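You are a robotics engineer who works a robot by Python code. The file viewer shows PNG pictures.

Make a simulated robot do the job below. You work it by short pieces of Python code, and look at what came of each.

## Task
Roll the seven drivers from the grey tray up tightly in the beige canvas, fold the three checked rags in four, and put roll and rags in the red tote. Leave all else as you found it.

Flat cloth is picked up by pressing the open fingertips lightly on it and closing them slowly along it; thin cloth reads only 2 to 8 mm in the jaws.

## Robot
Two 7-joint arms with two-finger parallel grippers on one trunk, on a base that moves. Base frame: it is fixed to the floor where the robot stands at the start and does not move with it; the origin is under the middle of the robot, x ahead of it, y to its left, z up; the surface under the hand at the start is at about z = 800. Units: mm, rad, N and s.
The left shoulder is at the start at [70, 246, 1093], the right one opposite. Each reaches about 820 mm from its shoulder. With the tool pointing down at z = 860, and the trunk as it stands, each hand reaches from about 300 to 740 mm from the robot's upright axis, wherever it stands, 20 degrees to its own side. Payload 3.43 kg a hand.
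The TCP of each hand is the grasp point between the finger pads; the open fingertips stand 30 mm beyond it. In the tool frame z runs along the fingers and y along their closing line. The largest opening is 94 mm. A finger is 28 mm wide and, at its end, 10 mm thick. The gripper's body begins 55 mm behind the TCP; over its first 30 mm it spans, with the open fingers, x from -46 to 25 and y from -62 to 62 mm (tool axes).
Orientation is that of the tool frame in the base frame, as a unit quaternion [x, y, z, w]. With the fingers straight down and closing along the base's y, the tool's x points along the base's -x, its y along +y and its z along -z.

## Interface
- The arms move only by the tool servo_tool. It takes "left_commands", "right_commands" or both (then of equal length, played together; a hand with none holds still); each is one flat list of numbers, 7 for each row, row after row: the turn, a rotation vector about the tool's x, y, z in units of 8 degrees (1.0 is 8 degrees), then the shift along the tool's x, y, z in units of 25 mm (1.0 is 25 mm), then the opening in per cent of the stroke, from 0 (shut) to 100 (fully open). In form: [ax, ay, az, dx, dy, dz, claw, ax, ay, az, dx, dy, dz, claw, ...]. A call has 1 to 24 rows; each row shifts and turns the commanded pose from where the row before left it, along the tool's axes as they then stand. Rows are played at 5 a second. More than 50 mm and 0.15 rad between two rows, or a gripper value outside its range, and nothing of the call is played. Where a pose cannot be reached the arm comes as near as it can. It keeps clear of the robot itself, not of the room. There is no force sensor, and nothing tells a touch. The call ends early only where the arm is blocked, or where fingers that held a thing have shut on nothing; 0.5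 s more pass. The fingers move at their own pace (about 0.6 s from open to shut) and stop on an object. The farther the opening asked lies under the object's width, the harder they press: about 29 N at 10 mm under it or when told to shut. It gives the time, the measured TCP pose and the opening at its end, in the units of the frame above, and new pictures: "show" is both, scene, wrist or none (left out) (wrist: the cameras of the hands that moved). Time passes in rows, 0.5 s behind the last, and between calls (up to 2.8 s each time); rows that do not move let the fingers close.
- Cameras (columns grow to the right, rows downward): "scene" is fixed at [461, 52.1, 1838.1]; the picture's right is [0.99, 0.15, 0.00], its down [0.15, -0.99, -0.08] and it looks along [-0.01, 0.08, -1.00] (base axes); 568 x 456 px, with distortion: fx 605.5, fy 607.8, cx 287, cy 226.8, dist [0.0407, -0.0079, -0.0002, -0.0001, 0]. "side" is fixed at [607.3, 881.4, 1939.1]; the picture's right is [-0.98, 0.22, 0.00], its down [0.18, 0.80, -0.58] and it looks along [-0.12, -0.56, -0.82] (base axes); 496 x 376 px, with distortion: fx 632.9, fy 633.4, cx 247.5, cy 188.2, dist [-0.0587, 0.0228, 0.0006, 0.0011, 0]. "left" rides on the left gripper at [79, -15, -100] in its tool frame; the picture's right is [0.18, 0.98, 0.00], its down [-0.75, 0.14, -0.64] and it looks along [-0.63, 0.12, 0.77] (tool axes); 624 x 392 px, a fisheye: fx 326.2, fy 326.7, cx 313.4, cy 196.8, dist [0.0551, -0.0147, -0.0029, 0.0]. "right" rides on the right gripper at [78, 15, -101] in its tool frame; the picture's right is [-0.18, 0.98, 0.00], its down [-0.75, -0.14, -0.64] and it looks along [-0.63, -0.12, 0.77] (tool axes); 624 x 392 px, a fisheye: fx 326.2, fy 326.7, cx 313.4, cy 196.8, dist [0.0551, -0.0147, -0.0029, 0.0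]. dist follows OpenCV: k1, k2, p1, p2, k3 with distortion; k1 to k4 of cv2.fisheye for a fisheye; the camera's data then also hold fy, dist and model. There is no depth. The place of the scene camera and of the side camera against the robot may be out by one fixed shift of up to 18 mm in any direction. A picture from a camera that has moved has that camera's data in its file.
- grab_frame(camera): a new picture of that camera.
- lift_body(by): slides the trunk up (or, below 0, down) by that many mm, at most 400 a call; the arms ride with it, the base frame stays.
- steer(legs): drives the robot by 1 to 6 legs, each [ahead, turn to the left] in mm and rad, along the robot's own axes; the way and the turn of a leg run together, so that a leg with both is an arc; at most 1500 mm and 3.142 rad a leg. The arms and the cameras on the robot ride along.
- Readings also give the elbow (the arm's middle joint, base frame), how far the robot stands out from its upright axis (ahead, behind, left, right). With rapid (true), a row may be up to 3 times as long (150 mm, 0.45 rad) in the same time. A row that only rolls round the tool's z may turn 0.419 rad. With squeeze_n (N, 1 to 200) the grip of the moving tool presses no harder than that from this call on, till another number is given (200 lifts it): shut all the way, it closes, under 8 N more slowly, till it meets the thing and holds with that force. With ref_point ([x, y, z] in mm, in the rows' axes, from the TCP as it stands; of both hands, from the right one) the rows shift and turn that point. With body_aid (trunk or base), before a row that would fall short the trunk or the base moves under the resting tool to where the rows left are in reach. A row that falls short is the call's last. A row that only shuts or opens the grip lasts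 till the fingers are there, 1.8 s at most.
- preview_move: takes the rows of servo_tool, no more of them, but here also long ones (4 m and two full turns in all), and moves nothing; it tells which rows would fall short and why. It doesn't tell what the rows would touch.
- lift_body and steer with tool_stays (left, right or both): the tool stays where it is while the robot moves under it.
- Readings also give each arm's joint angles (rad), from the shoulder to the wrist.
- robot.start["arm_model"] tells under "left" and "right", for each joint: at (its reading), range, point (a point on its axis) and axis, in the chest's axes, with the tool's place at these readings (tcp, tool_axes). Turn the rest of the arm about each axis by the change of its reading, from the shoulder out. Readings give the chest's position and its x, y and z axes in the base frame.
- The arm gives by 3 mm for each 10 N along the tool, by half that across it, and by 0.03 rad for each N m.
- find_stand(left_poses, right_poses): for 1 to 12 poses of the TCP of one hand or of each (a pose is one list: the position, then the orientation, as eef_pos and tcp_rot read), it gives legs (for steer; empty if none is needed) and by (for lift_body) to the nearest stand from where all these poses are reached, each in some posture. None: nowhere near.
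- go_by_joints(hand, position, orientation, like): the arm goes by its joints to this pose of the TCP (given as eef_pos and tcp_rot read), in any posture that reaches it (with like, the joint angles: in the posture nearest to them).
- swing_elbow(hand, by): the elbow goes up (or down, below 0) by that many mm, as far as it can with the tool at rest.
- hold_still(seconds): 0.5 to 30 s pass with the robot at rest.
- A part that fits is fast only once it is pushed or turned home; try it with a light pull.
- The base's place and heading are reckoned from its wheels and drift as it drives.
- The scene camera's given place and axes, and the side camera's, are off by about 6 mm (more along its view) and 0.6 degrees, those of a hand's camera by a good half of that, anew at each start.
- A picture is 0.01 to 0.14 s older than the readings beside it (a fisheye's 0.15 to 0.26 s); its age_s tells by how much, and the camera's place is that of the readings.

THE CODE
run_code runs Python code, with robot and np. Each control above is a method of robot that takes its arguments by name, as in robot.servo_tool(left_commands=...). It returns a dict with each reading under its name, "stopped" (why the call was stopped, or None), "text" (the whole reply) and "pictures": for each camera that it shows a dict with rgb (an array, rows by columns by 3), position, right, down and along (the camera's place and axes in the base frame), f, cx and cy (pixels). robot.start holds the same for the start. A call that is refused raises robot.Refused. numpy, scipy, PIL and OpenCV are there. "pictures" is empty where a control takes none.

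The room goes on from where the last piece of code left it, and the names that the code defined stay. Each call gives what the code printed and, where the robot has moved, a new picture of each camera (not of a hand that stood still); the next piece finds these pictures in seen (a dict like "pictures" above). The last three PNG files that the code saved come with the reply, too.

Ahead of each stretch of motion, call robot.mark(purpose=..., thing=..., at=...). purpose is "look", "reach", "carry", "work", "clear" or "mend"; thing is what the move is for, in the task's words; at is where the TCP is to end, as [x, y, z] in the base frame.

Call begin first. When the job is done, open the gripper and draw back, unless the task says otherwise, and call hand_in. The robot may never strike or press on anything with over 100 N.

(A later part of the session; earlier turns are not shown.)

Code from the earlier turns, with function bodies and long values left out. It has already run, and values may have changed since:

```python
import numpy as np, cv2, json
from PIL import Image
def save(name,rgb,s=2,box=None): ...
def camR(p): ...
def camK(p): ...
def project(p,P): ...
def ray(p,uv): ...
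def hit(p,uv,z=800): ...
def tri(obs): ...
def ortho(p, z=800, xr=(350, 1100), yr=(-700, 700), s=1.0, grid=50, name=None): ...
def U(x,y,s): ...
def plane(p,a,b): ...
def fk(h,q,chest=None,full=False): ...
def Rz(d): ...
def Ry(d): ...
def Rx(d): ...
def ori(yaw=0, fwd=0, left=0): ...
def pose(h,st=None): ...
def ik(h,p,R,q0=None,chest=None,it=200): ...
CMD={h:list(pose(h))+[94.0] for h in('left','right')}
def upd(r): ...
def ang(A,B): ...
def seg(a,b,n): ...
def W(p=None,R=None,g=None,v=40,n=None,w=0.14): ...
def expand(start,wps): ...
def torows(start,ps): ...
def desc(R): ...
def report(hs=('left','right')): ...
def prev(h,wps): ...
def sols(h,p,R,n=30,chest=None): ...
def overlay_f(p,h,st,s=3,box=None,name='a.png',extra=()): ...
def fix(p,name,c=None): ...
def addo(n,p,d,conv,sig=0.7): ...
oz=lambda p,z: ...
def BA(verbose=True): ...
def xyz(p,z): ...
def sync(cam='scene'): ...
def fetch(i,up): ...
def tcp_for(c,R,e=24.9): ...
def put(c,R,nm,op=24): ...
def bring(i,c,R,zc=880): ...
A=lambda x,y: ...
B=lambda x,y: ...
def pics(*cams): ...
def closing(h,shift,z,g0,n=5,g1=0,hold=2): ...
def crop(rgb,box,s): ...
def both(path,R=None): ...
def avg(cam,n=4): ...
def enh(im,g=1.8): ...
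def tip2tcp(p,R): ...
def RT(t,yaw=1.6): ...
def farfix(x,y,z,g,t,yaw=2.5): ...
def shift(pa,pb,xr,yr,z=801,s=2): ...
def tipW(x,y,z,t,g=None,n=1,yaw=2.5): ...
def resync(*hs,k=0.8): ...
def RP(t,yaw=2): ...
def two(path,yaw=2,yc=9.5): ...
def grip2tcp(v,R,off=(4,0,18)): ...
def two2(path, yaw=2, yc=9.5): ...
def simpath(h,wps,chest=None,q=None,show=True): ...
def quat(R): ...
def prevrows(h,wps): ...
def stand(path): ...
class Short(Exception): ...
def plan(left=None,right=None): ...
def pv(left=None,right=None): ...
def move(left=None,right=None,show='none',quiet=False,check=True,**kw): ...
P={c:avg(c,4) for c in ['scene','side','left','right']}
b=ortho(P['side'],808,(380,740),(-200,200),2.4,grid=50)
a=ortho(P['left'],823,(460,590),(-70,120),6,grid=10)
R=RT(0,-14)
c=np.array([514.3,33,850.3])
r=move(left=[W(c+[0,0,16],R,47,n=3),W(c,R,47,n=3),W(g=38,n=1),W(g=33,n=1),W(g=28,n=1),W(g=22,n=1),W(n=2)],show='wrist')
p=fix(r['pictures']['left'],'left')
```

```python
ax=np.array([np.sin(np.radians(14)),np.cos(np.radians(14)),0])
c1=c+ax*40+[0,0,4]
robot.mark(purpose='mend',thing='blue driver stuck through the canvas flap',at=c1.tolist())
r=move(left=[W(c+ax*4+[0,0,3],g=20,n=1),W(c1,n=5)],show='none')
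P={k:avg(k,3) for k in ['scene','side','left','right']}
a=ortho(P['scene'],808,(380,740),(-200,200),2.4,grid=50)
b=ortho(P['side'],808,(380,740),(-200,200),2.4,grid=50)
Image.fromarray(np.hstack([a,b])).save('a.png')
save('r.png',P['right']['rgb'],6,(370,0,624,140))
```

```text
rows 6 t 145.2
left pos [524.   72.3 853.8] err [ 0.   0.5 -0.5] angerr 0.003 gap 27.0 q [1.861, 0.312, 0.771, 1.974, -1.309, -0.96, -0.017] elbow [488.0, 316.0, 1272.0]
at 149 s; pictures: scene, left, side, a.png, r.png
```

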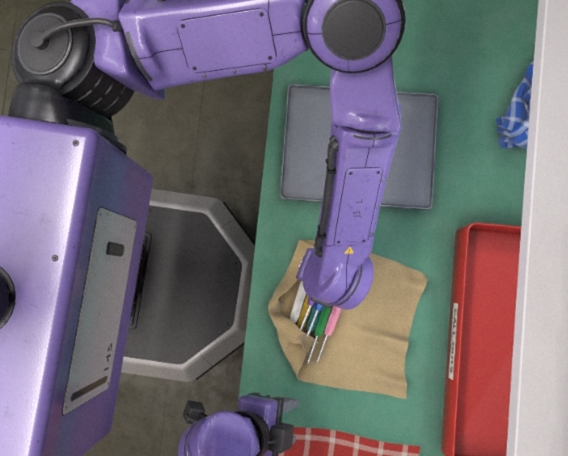

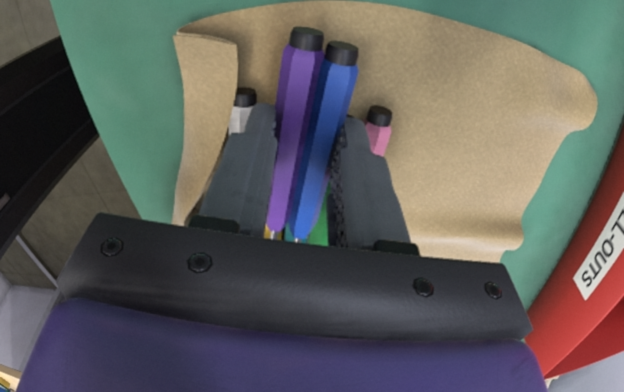

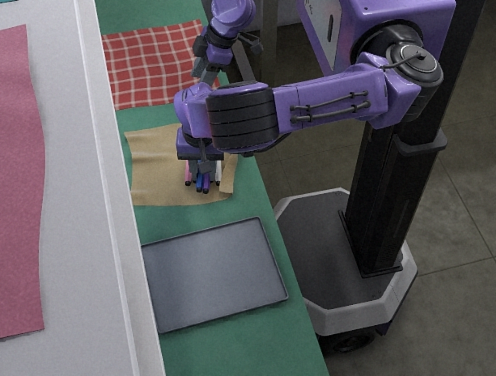

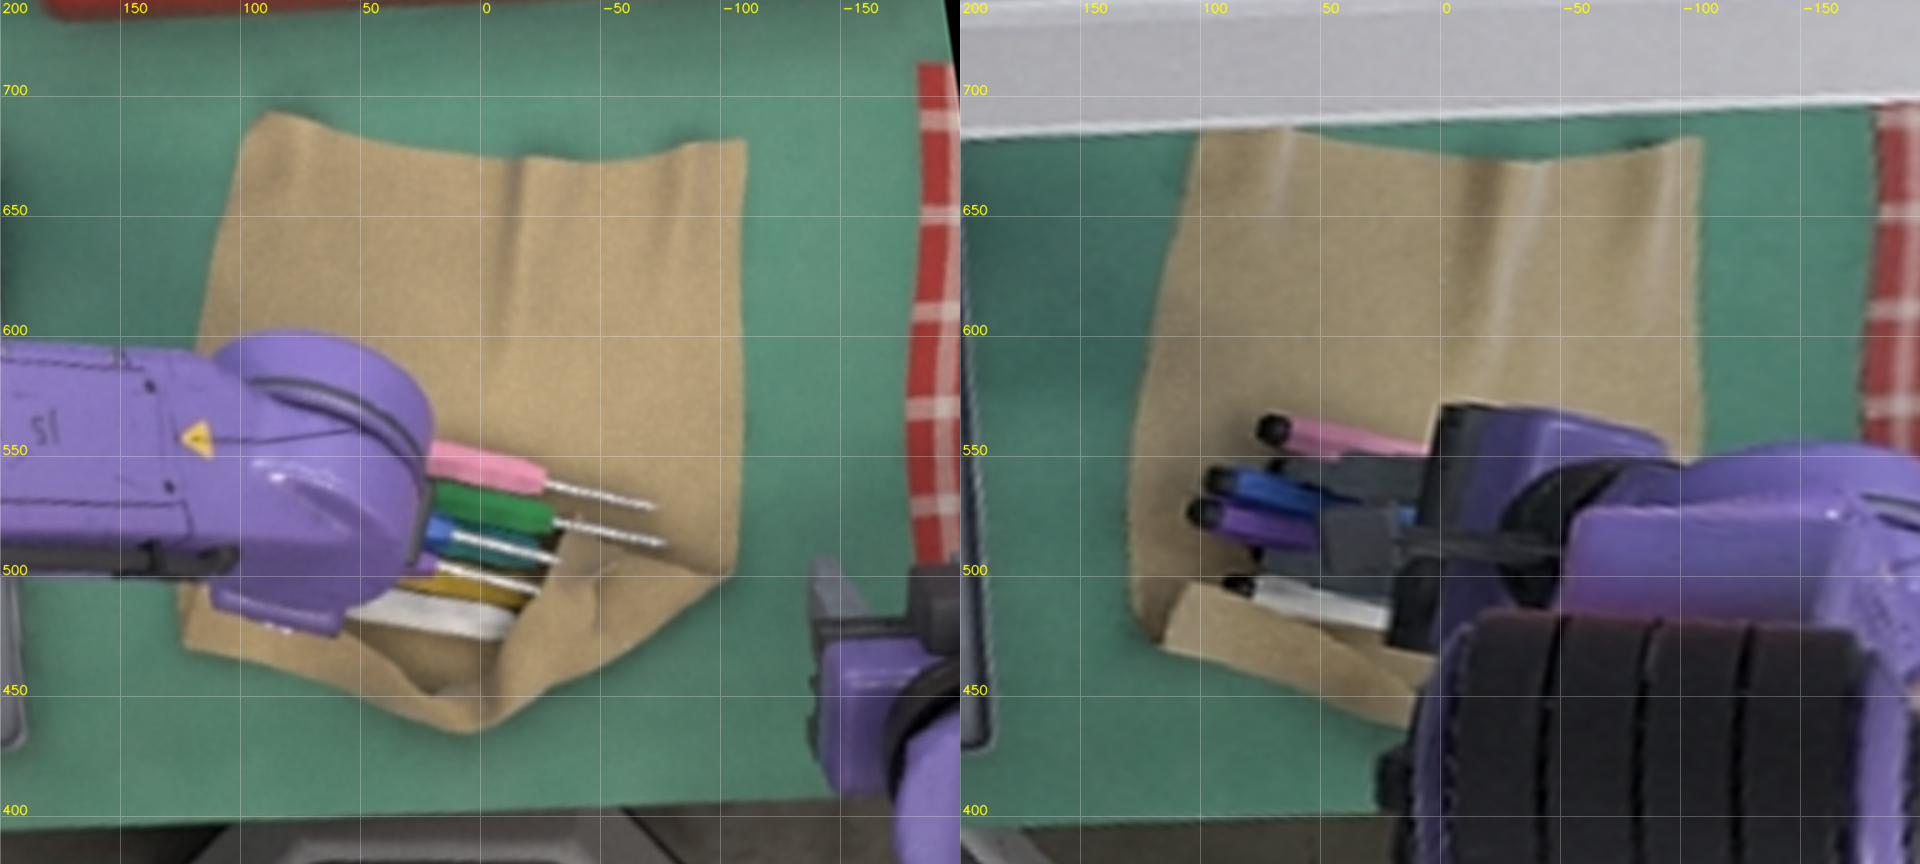

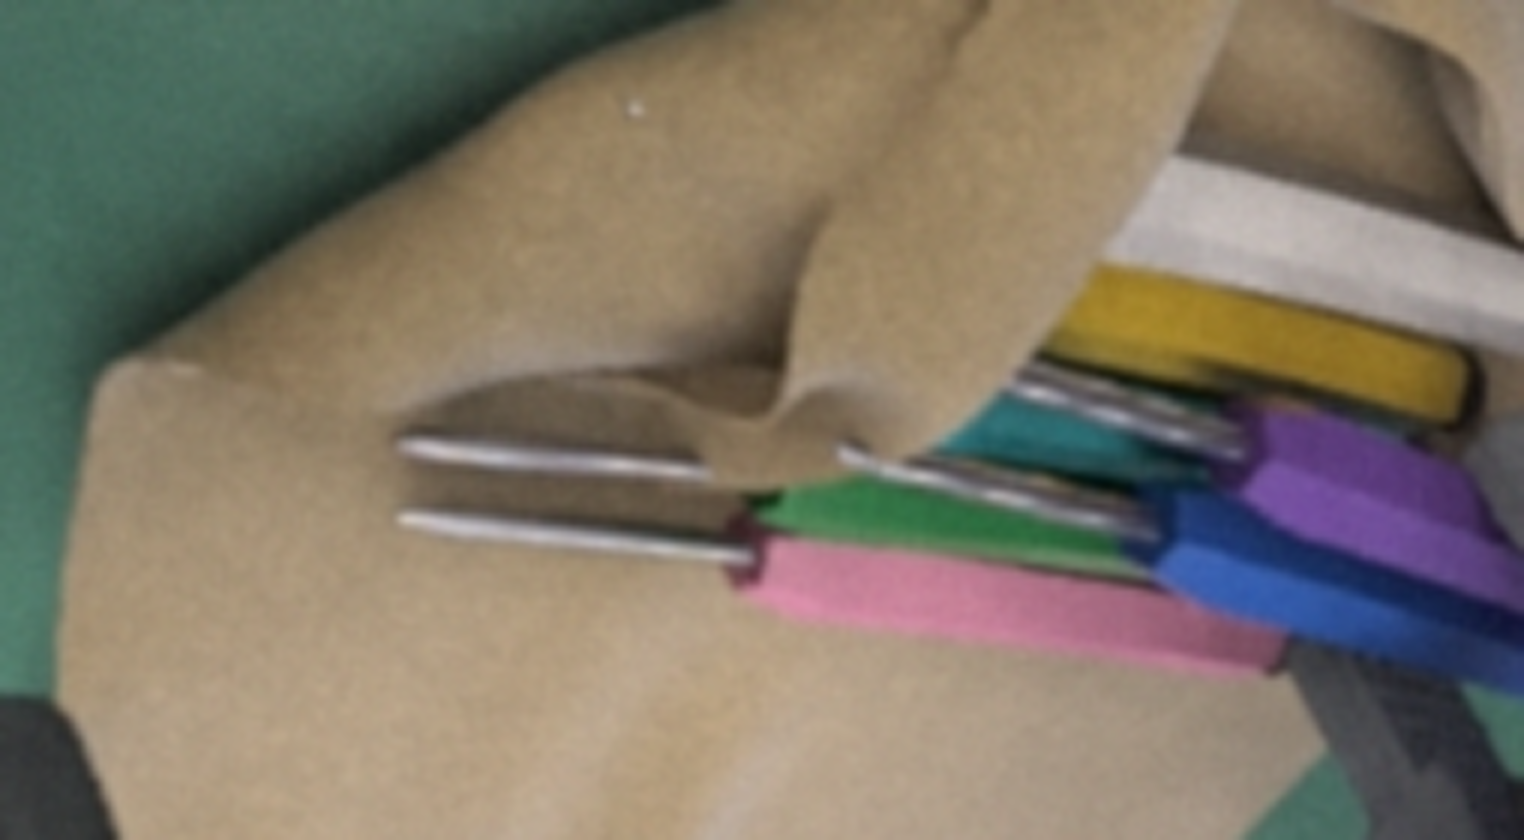

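```python
c2=c1+ax*14+[0,0,3]
robot.mark(purpose='mend',thing='near flap of the canvas, folded over the driver tips',at=[497,-85,890])
r=move(left=[W(c2,n=2),W(c2+[2,12,25],n=2),W([535,165,905],RT(0,-4),n=4)],
       right=[W(n=2),W([497,-85,890],RP(0,0),50,n=6)],show='none')
P={k:avg(k,3) for k in ['scene','side','left','right']}
a=ortho(P['scene'],808,(380,740),(-200,200),2.4,grid=50)
b=ortho(P['side'],808,(380,740),(-200,200),2.4,grid=50)
Image.fromarray(np.hstack([a,b])).save('a.png')
save('r.png',P['right']['rgb'],2.8)
```

```text
rows 8 t 152.0
left pos [534.8 165.1 905. ] err [-0.2  0.1  0. ] angerr 0.009 gap 27.0 q [2.066, 0.644, 0.67, 2.145, -1.248, -1.035, -0.061] elbow [436.0, 406.0, 1307.0]
right pos [497.2 -84.5 889.8] err [ 0.2  0.5 -0.2] angerr 0.005 gap 49.0 q [2.091, 0.26, 0.67, 2.143, 1.477, 0.815, -1.763] elbow [470.0, -303.0, 1334.0]
at 156 s; pictures: scene, right, left, side, a.png, r.png
```

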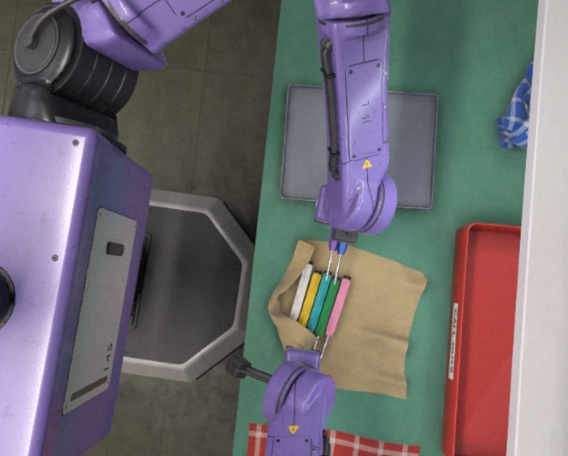

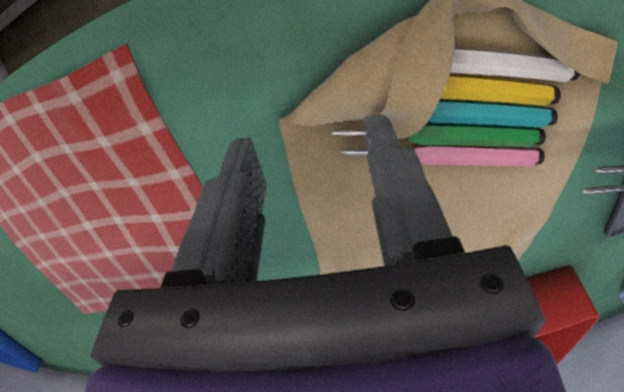

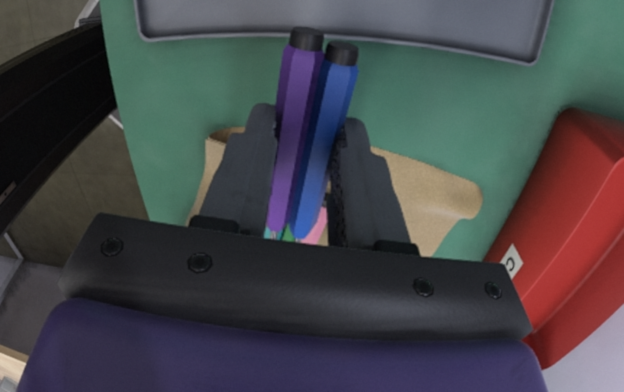

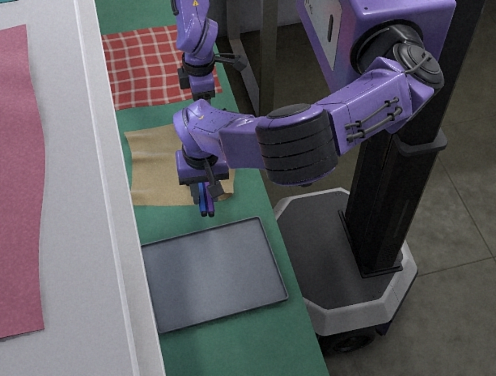

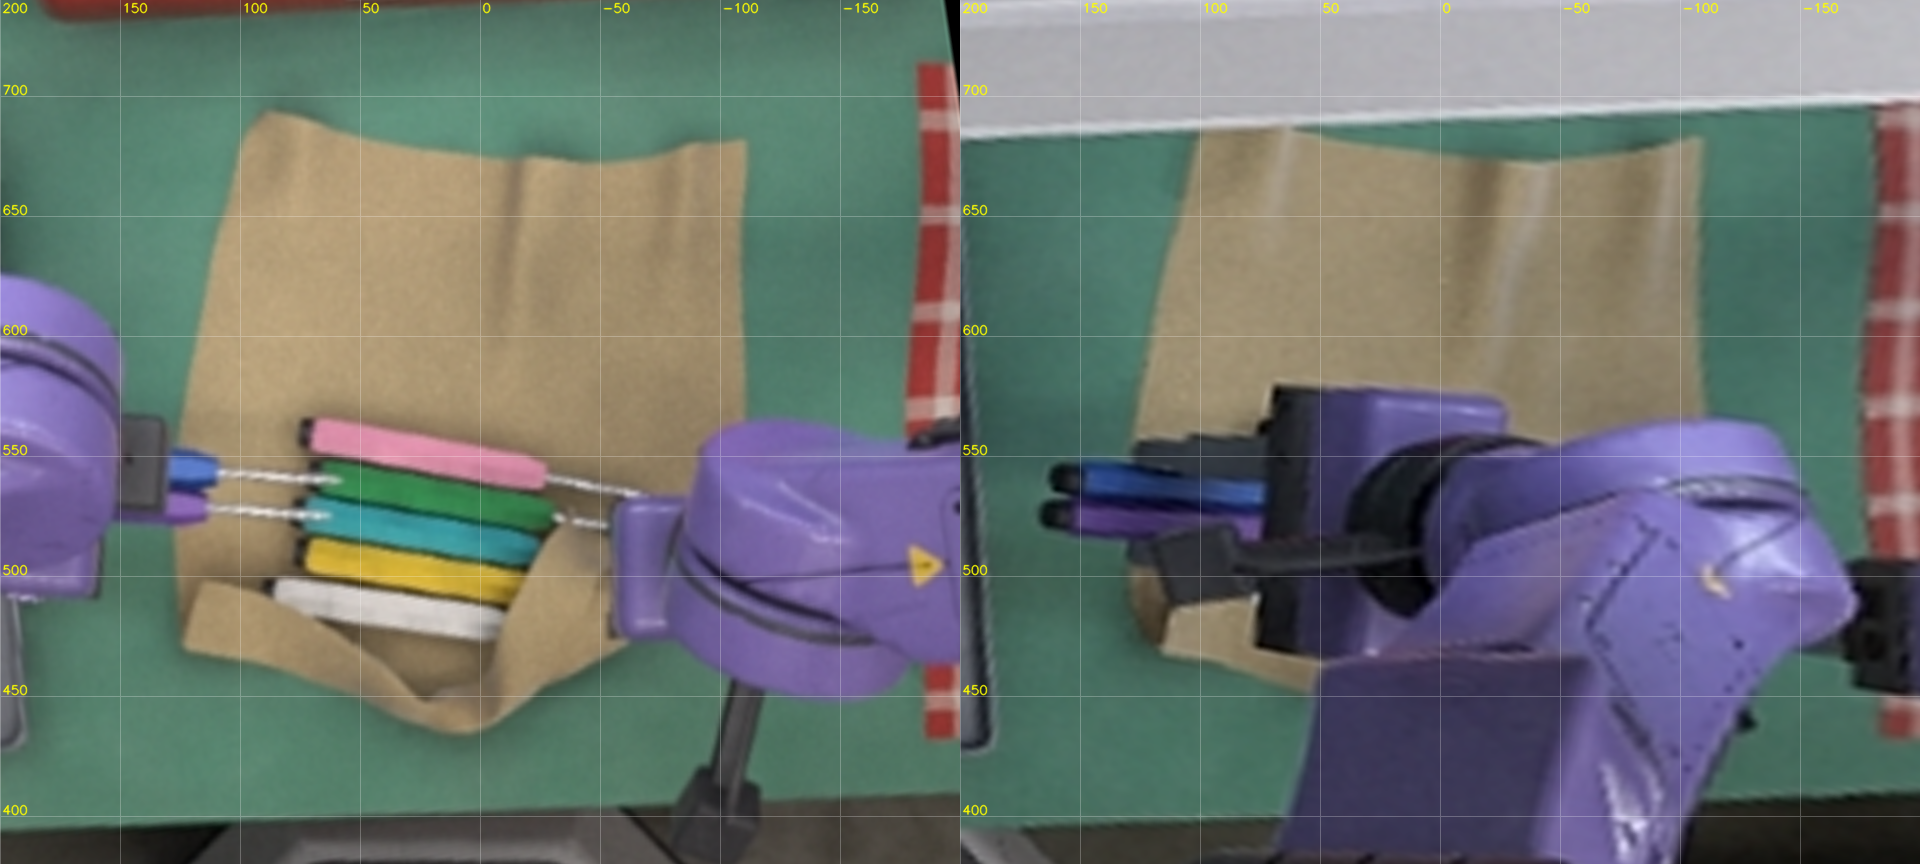

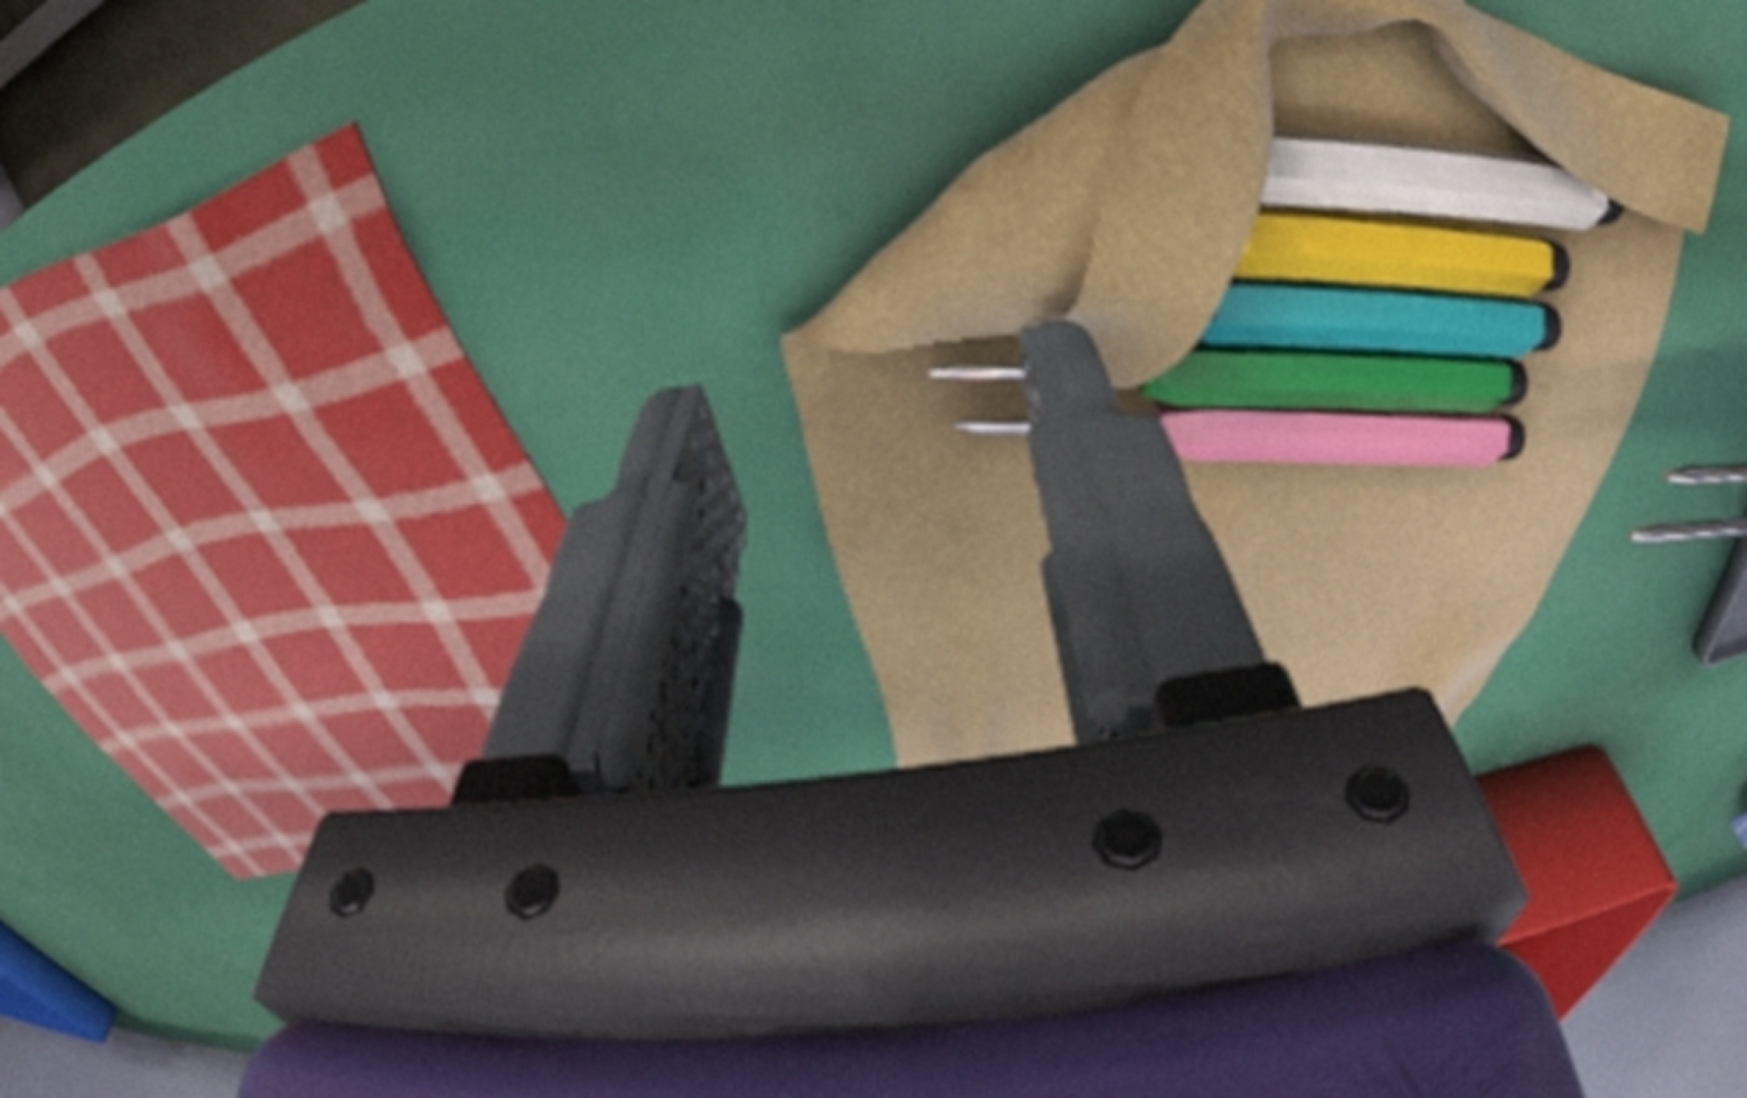

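```python
ims=[ortho(P['scene'],825,(420,560),(-120,40),4,grid=20)]+[ortho(P['right'],z,(420,560),(-120,40),4,grid=20) for z in (815,830)]
Image.fromarray(enh(np.hstack(ims),1.6)).save('a.png')
save('r.png',enh(P['right']['rgb'],1.8),6,(270,0,540,180))
```

```text
at 156 s; pictures: a.png, r.png
```

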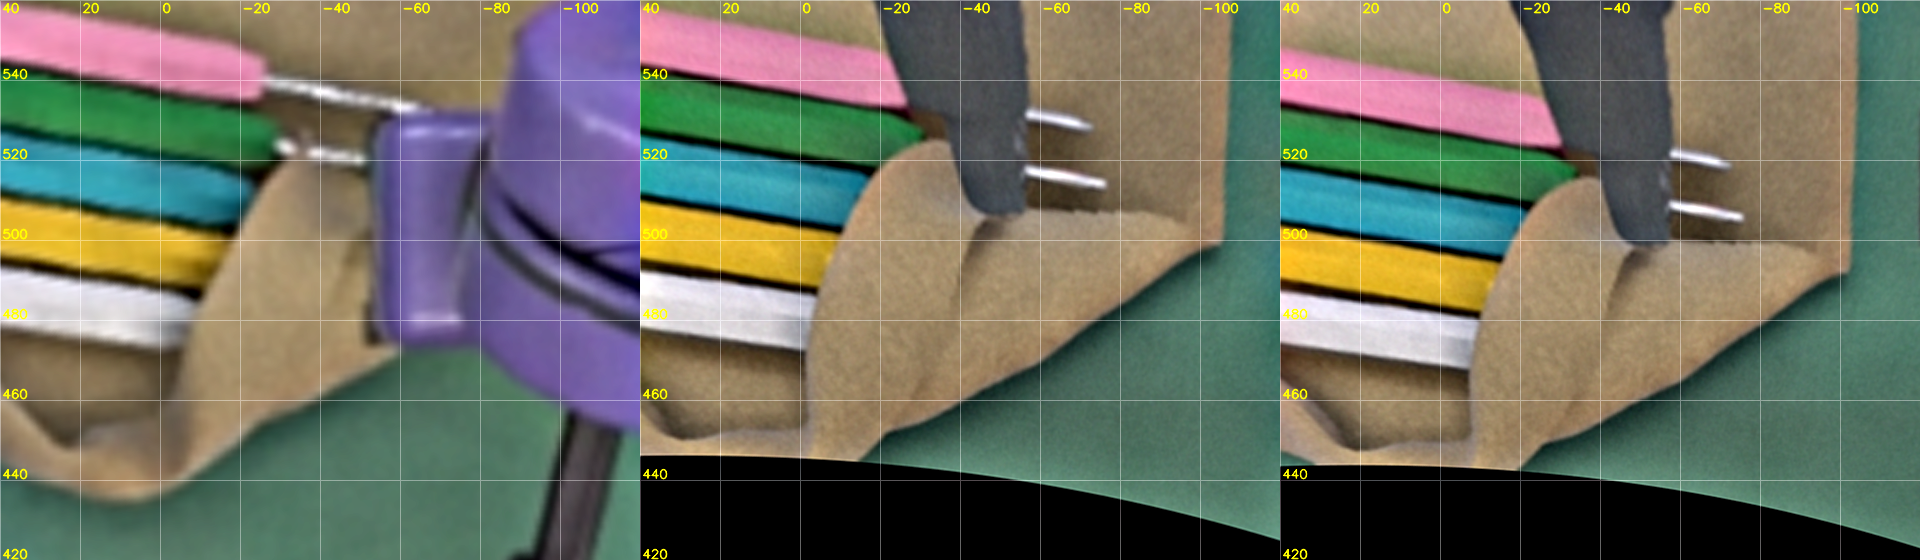

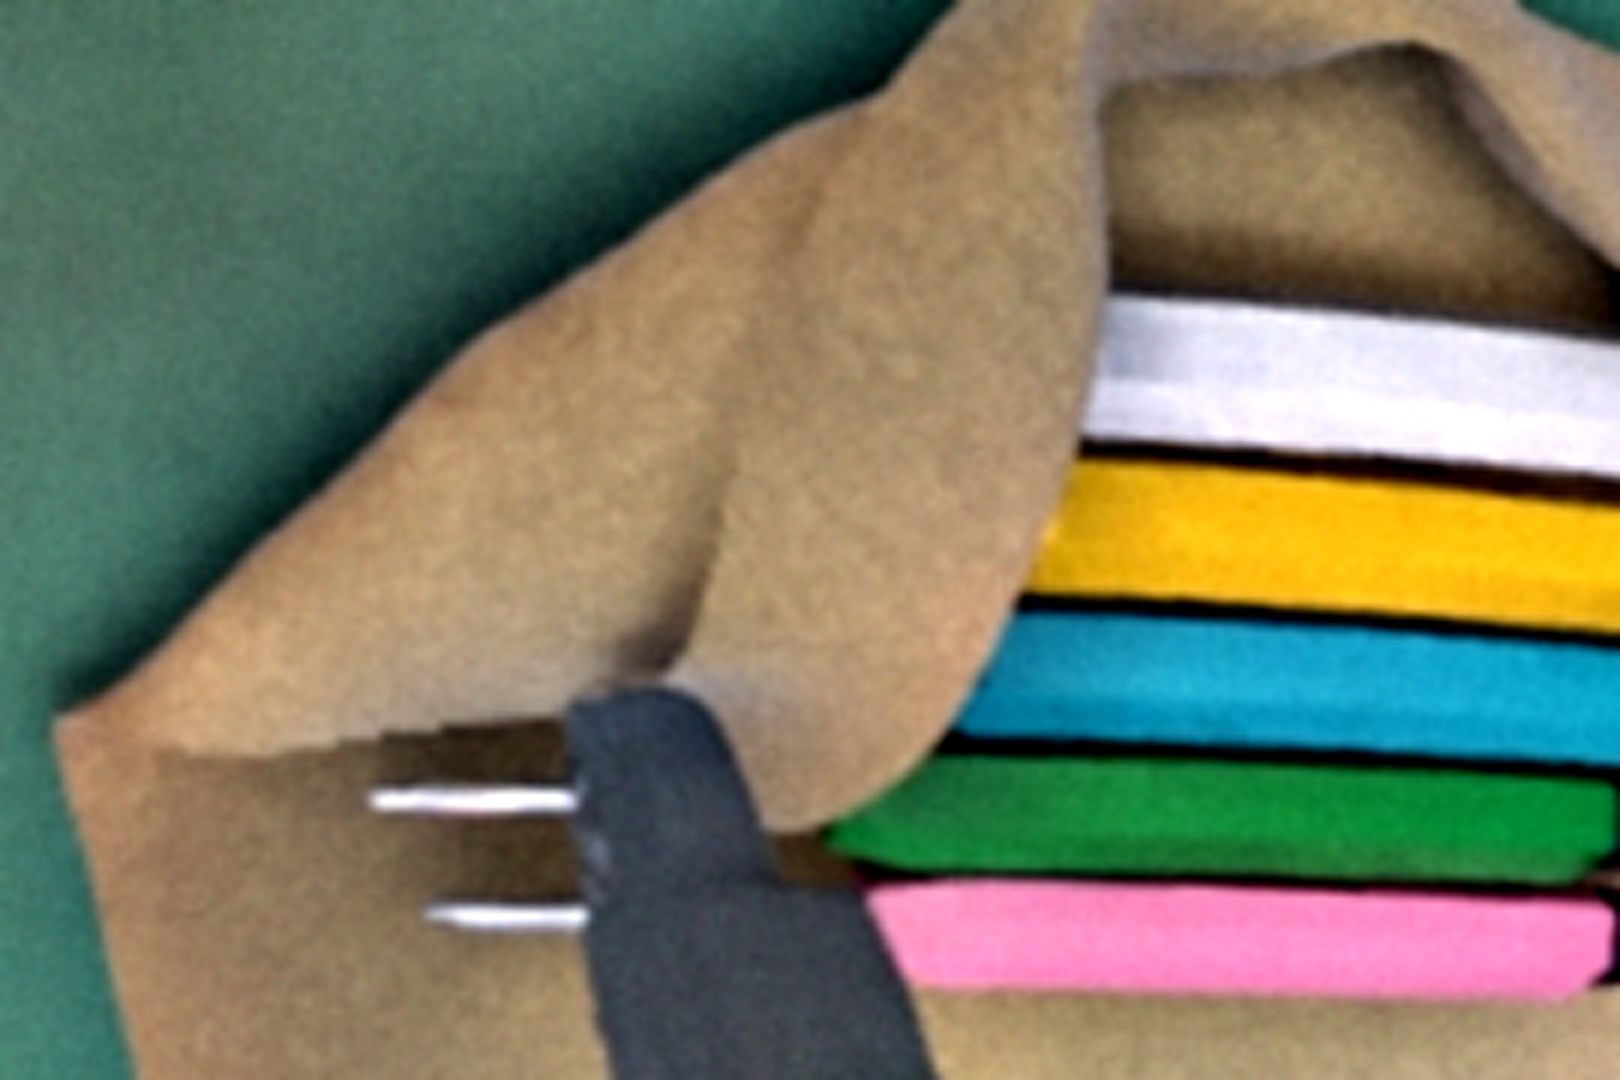

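```python
R=RP(0,-25)
c=np.array([502,-33,850.8])
robot.mark(purpose='mend',thing='near flap of the canvas, folded over the driver tips',at=c.tolist())
r=move(right=[W(c+[0,-3,22],R,48,n=4),W(c,R,48,n=3),W(g=0,n=7),W(n=1)],show='none')
P={k:avg(k,3) for k in ['right']}
save('r.png',P['right']['rgb'],2.6)
```

```text
rows 15 t 165.4
right pos [502.7 -32.6 851.3] err [0.7 0.4 0.5] angerr 0.005 gap 2.2 q [1.932, 0.093, 0.724, 1.958, 1.457, 0.826, -1.26] elbow [491.0, -253.0, 1294.0]
at 166 s; pictures: scene, right, side, r.png
```

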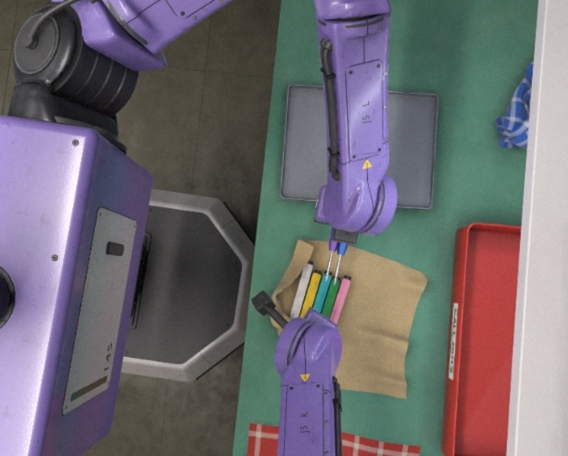

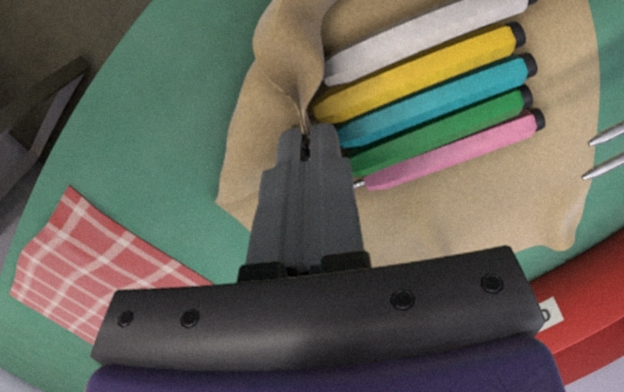

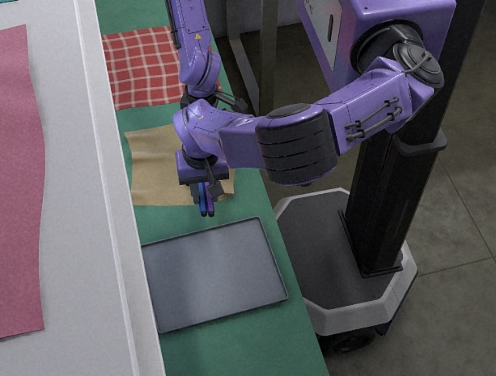

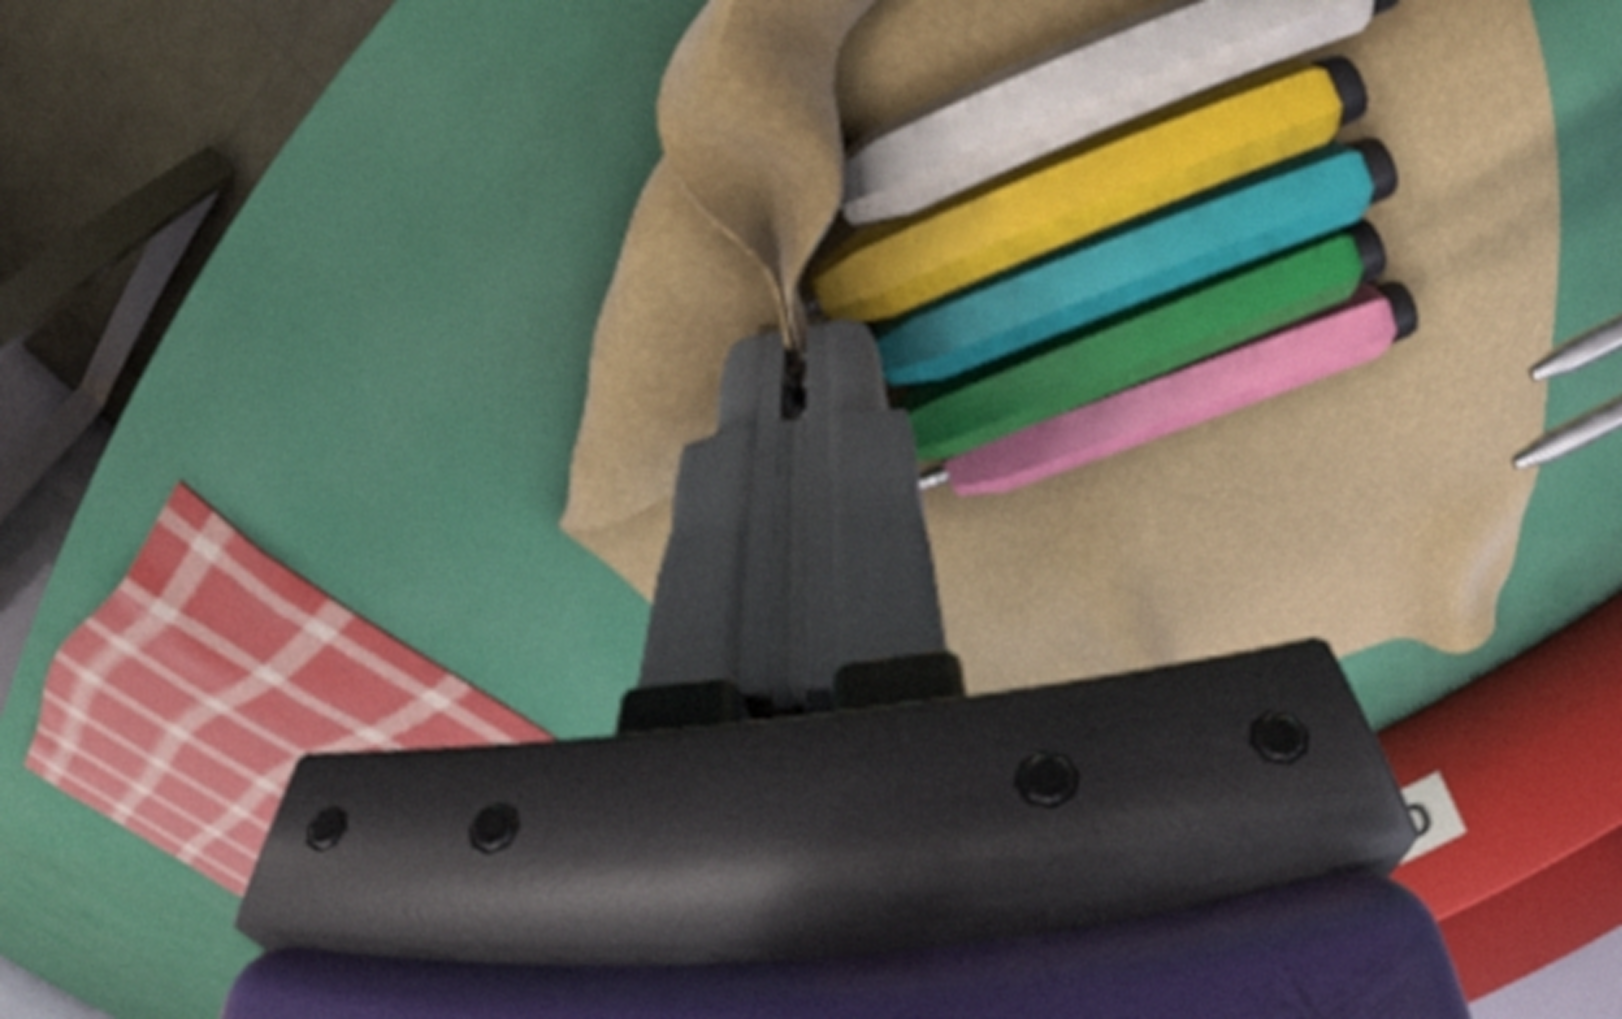

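```python
tg=np.array([421,-86,838.])
robot.mark(purpose='mend',thing='near flap of the canvas, folded over the driver tips',at=tg.tolist())
wp=[W([494,-42,865],RP(0,-35),n=2),W([462,-72,868],Rz(0)@ori(-65,-4),n=4),W([432,-85,852],RT(-10,0),n=4),W(tip2tcp([421,-86,808],RT(-10,0)),n=2)]
print(pv(None,wp))
r=move(right=wp,show='none')
P={k:avg(k,3) for k in ['scene','side','left','right']}
a=ortho(P['scene'],803,(340,740),(-200,200),2.2,grid=50)
b=ortho(P['side'],803,(340,740),(-200,200),2.2,grid=50)
Image.fromarray(np.hstack([a,b])).save('a.png')
save('r.png',P['right']['rgb'],2.6)
```

```text
every row is in reach
rows 12 t 170.3
right pos [428.5 -84.  840.2] err [2.3 2.  2.7] angerr 0.011 gap 2.2 q [1.89, 0.262, 0.672, 2.159, 1.403, 0.82, -0.131] elbow [489.0, -303.0, 1281.0]
at 174 s; pictures: scene, right, side, a.png, r.png
```

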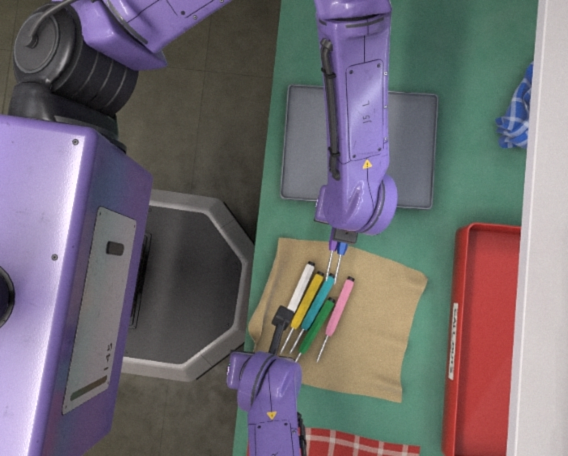

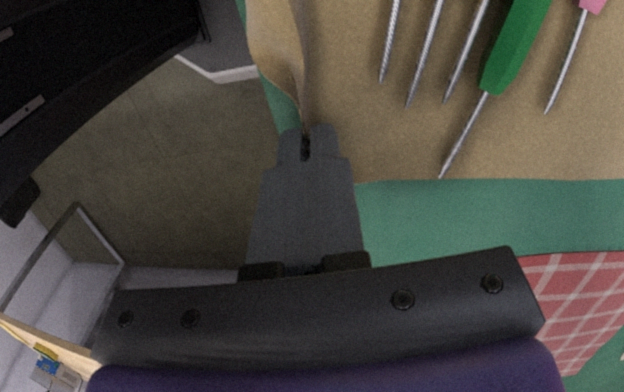

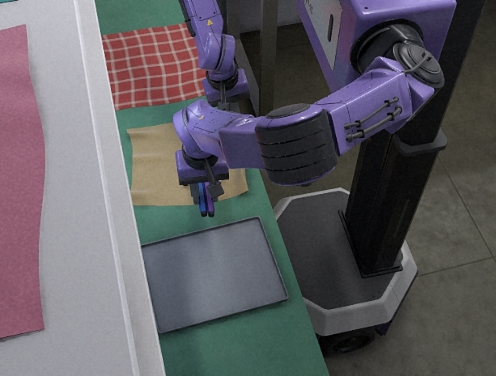

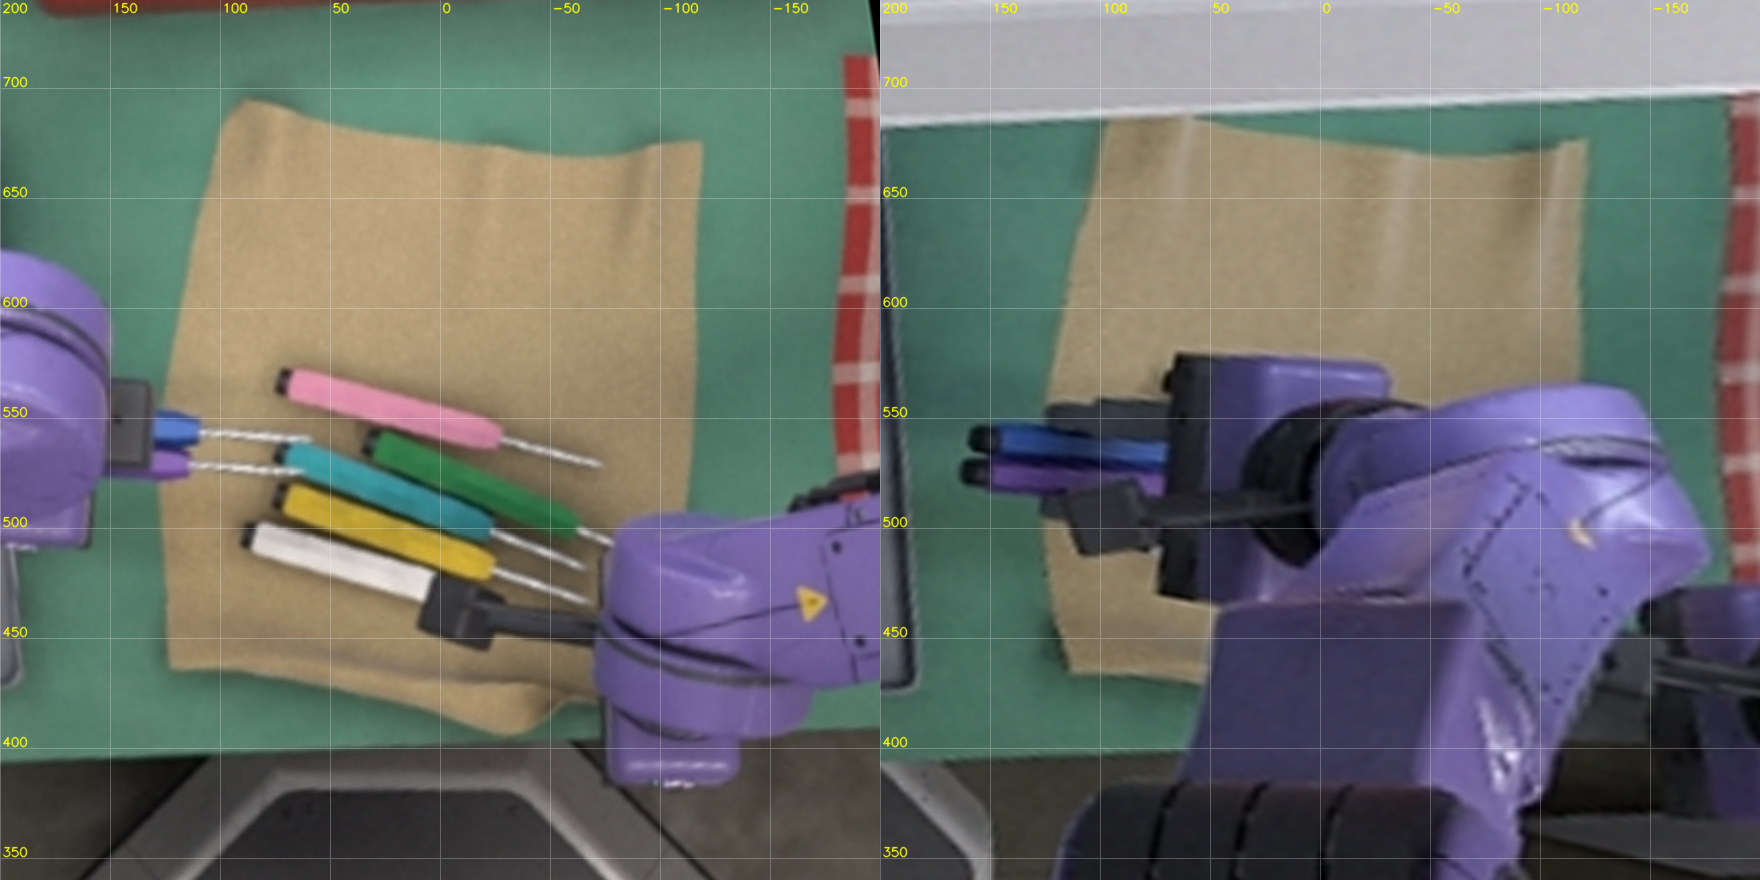

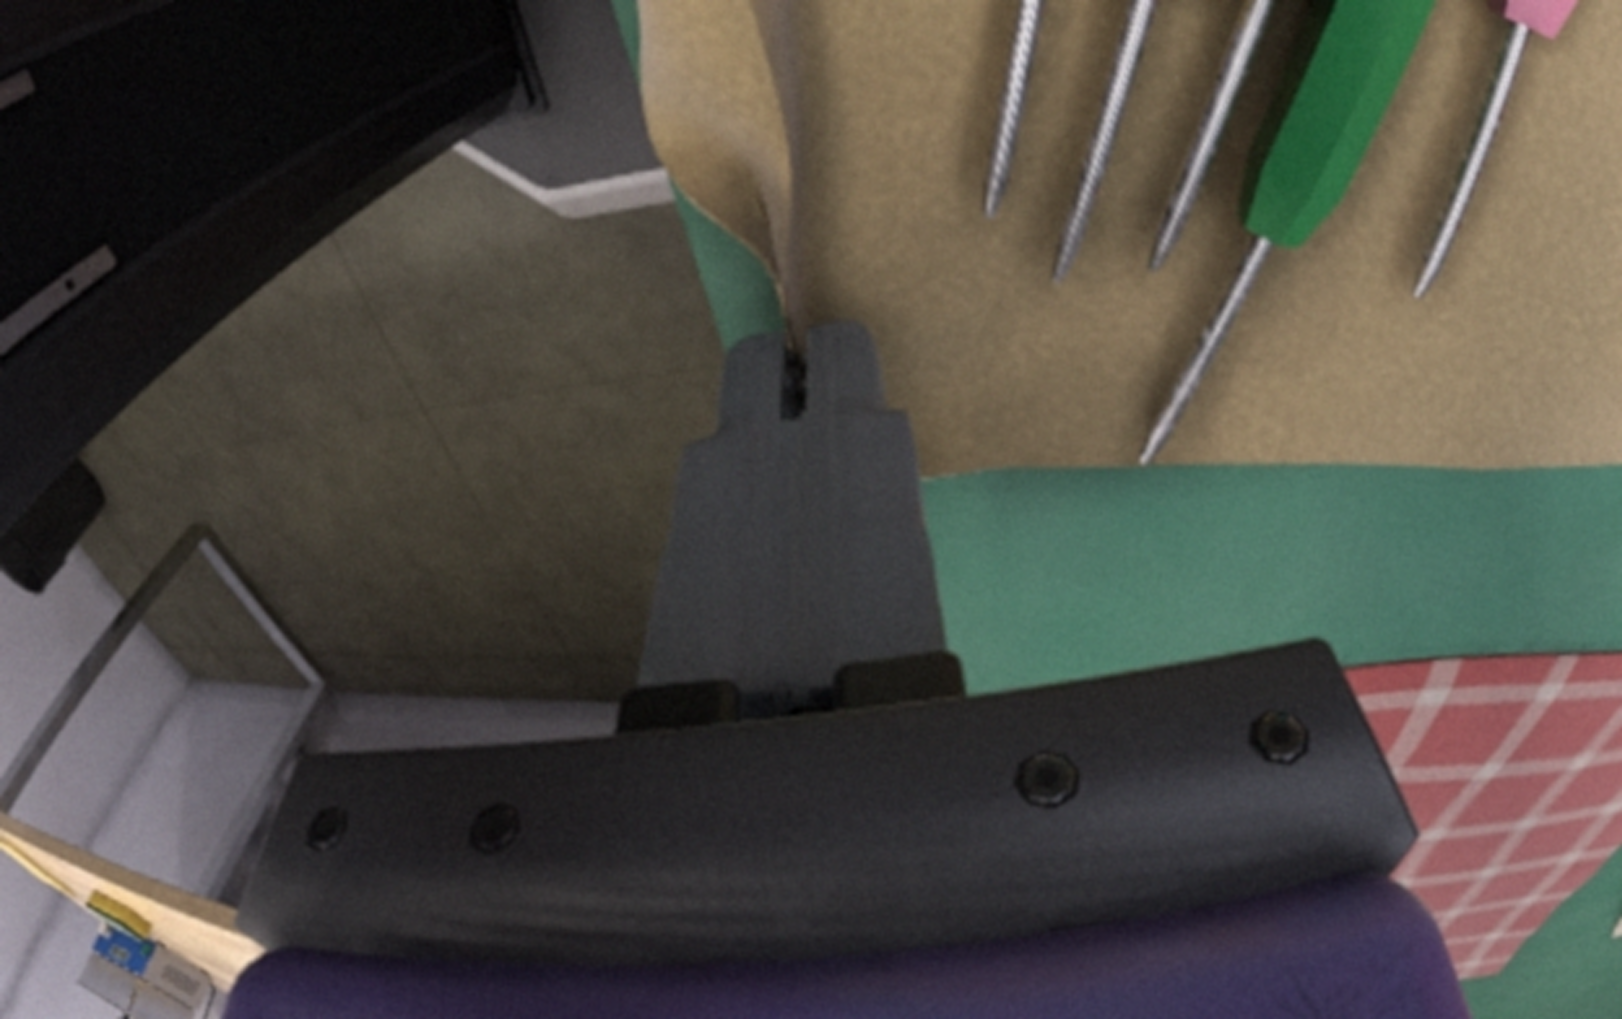

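```python
r=robot.grab_frame(camera='right');print(r['text'][:1500])
save('l.png',P['left']['rgb'],2.6)
a=ortho(P['scene'],803,(380,600),(-130,150),6,grid=20)
Image.fromarray(enh(a,1.8)).save('a.png')
```

```text
taken
at 176 s; pictures: l.png, a.png
```

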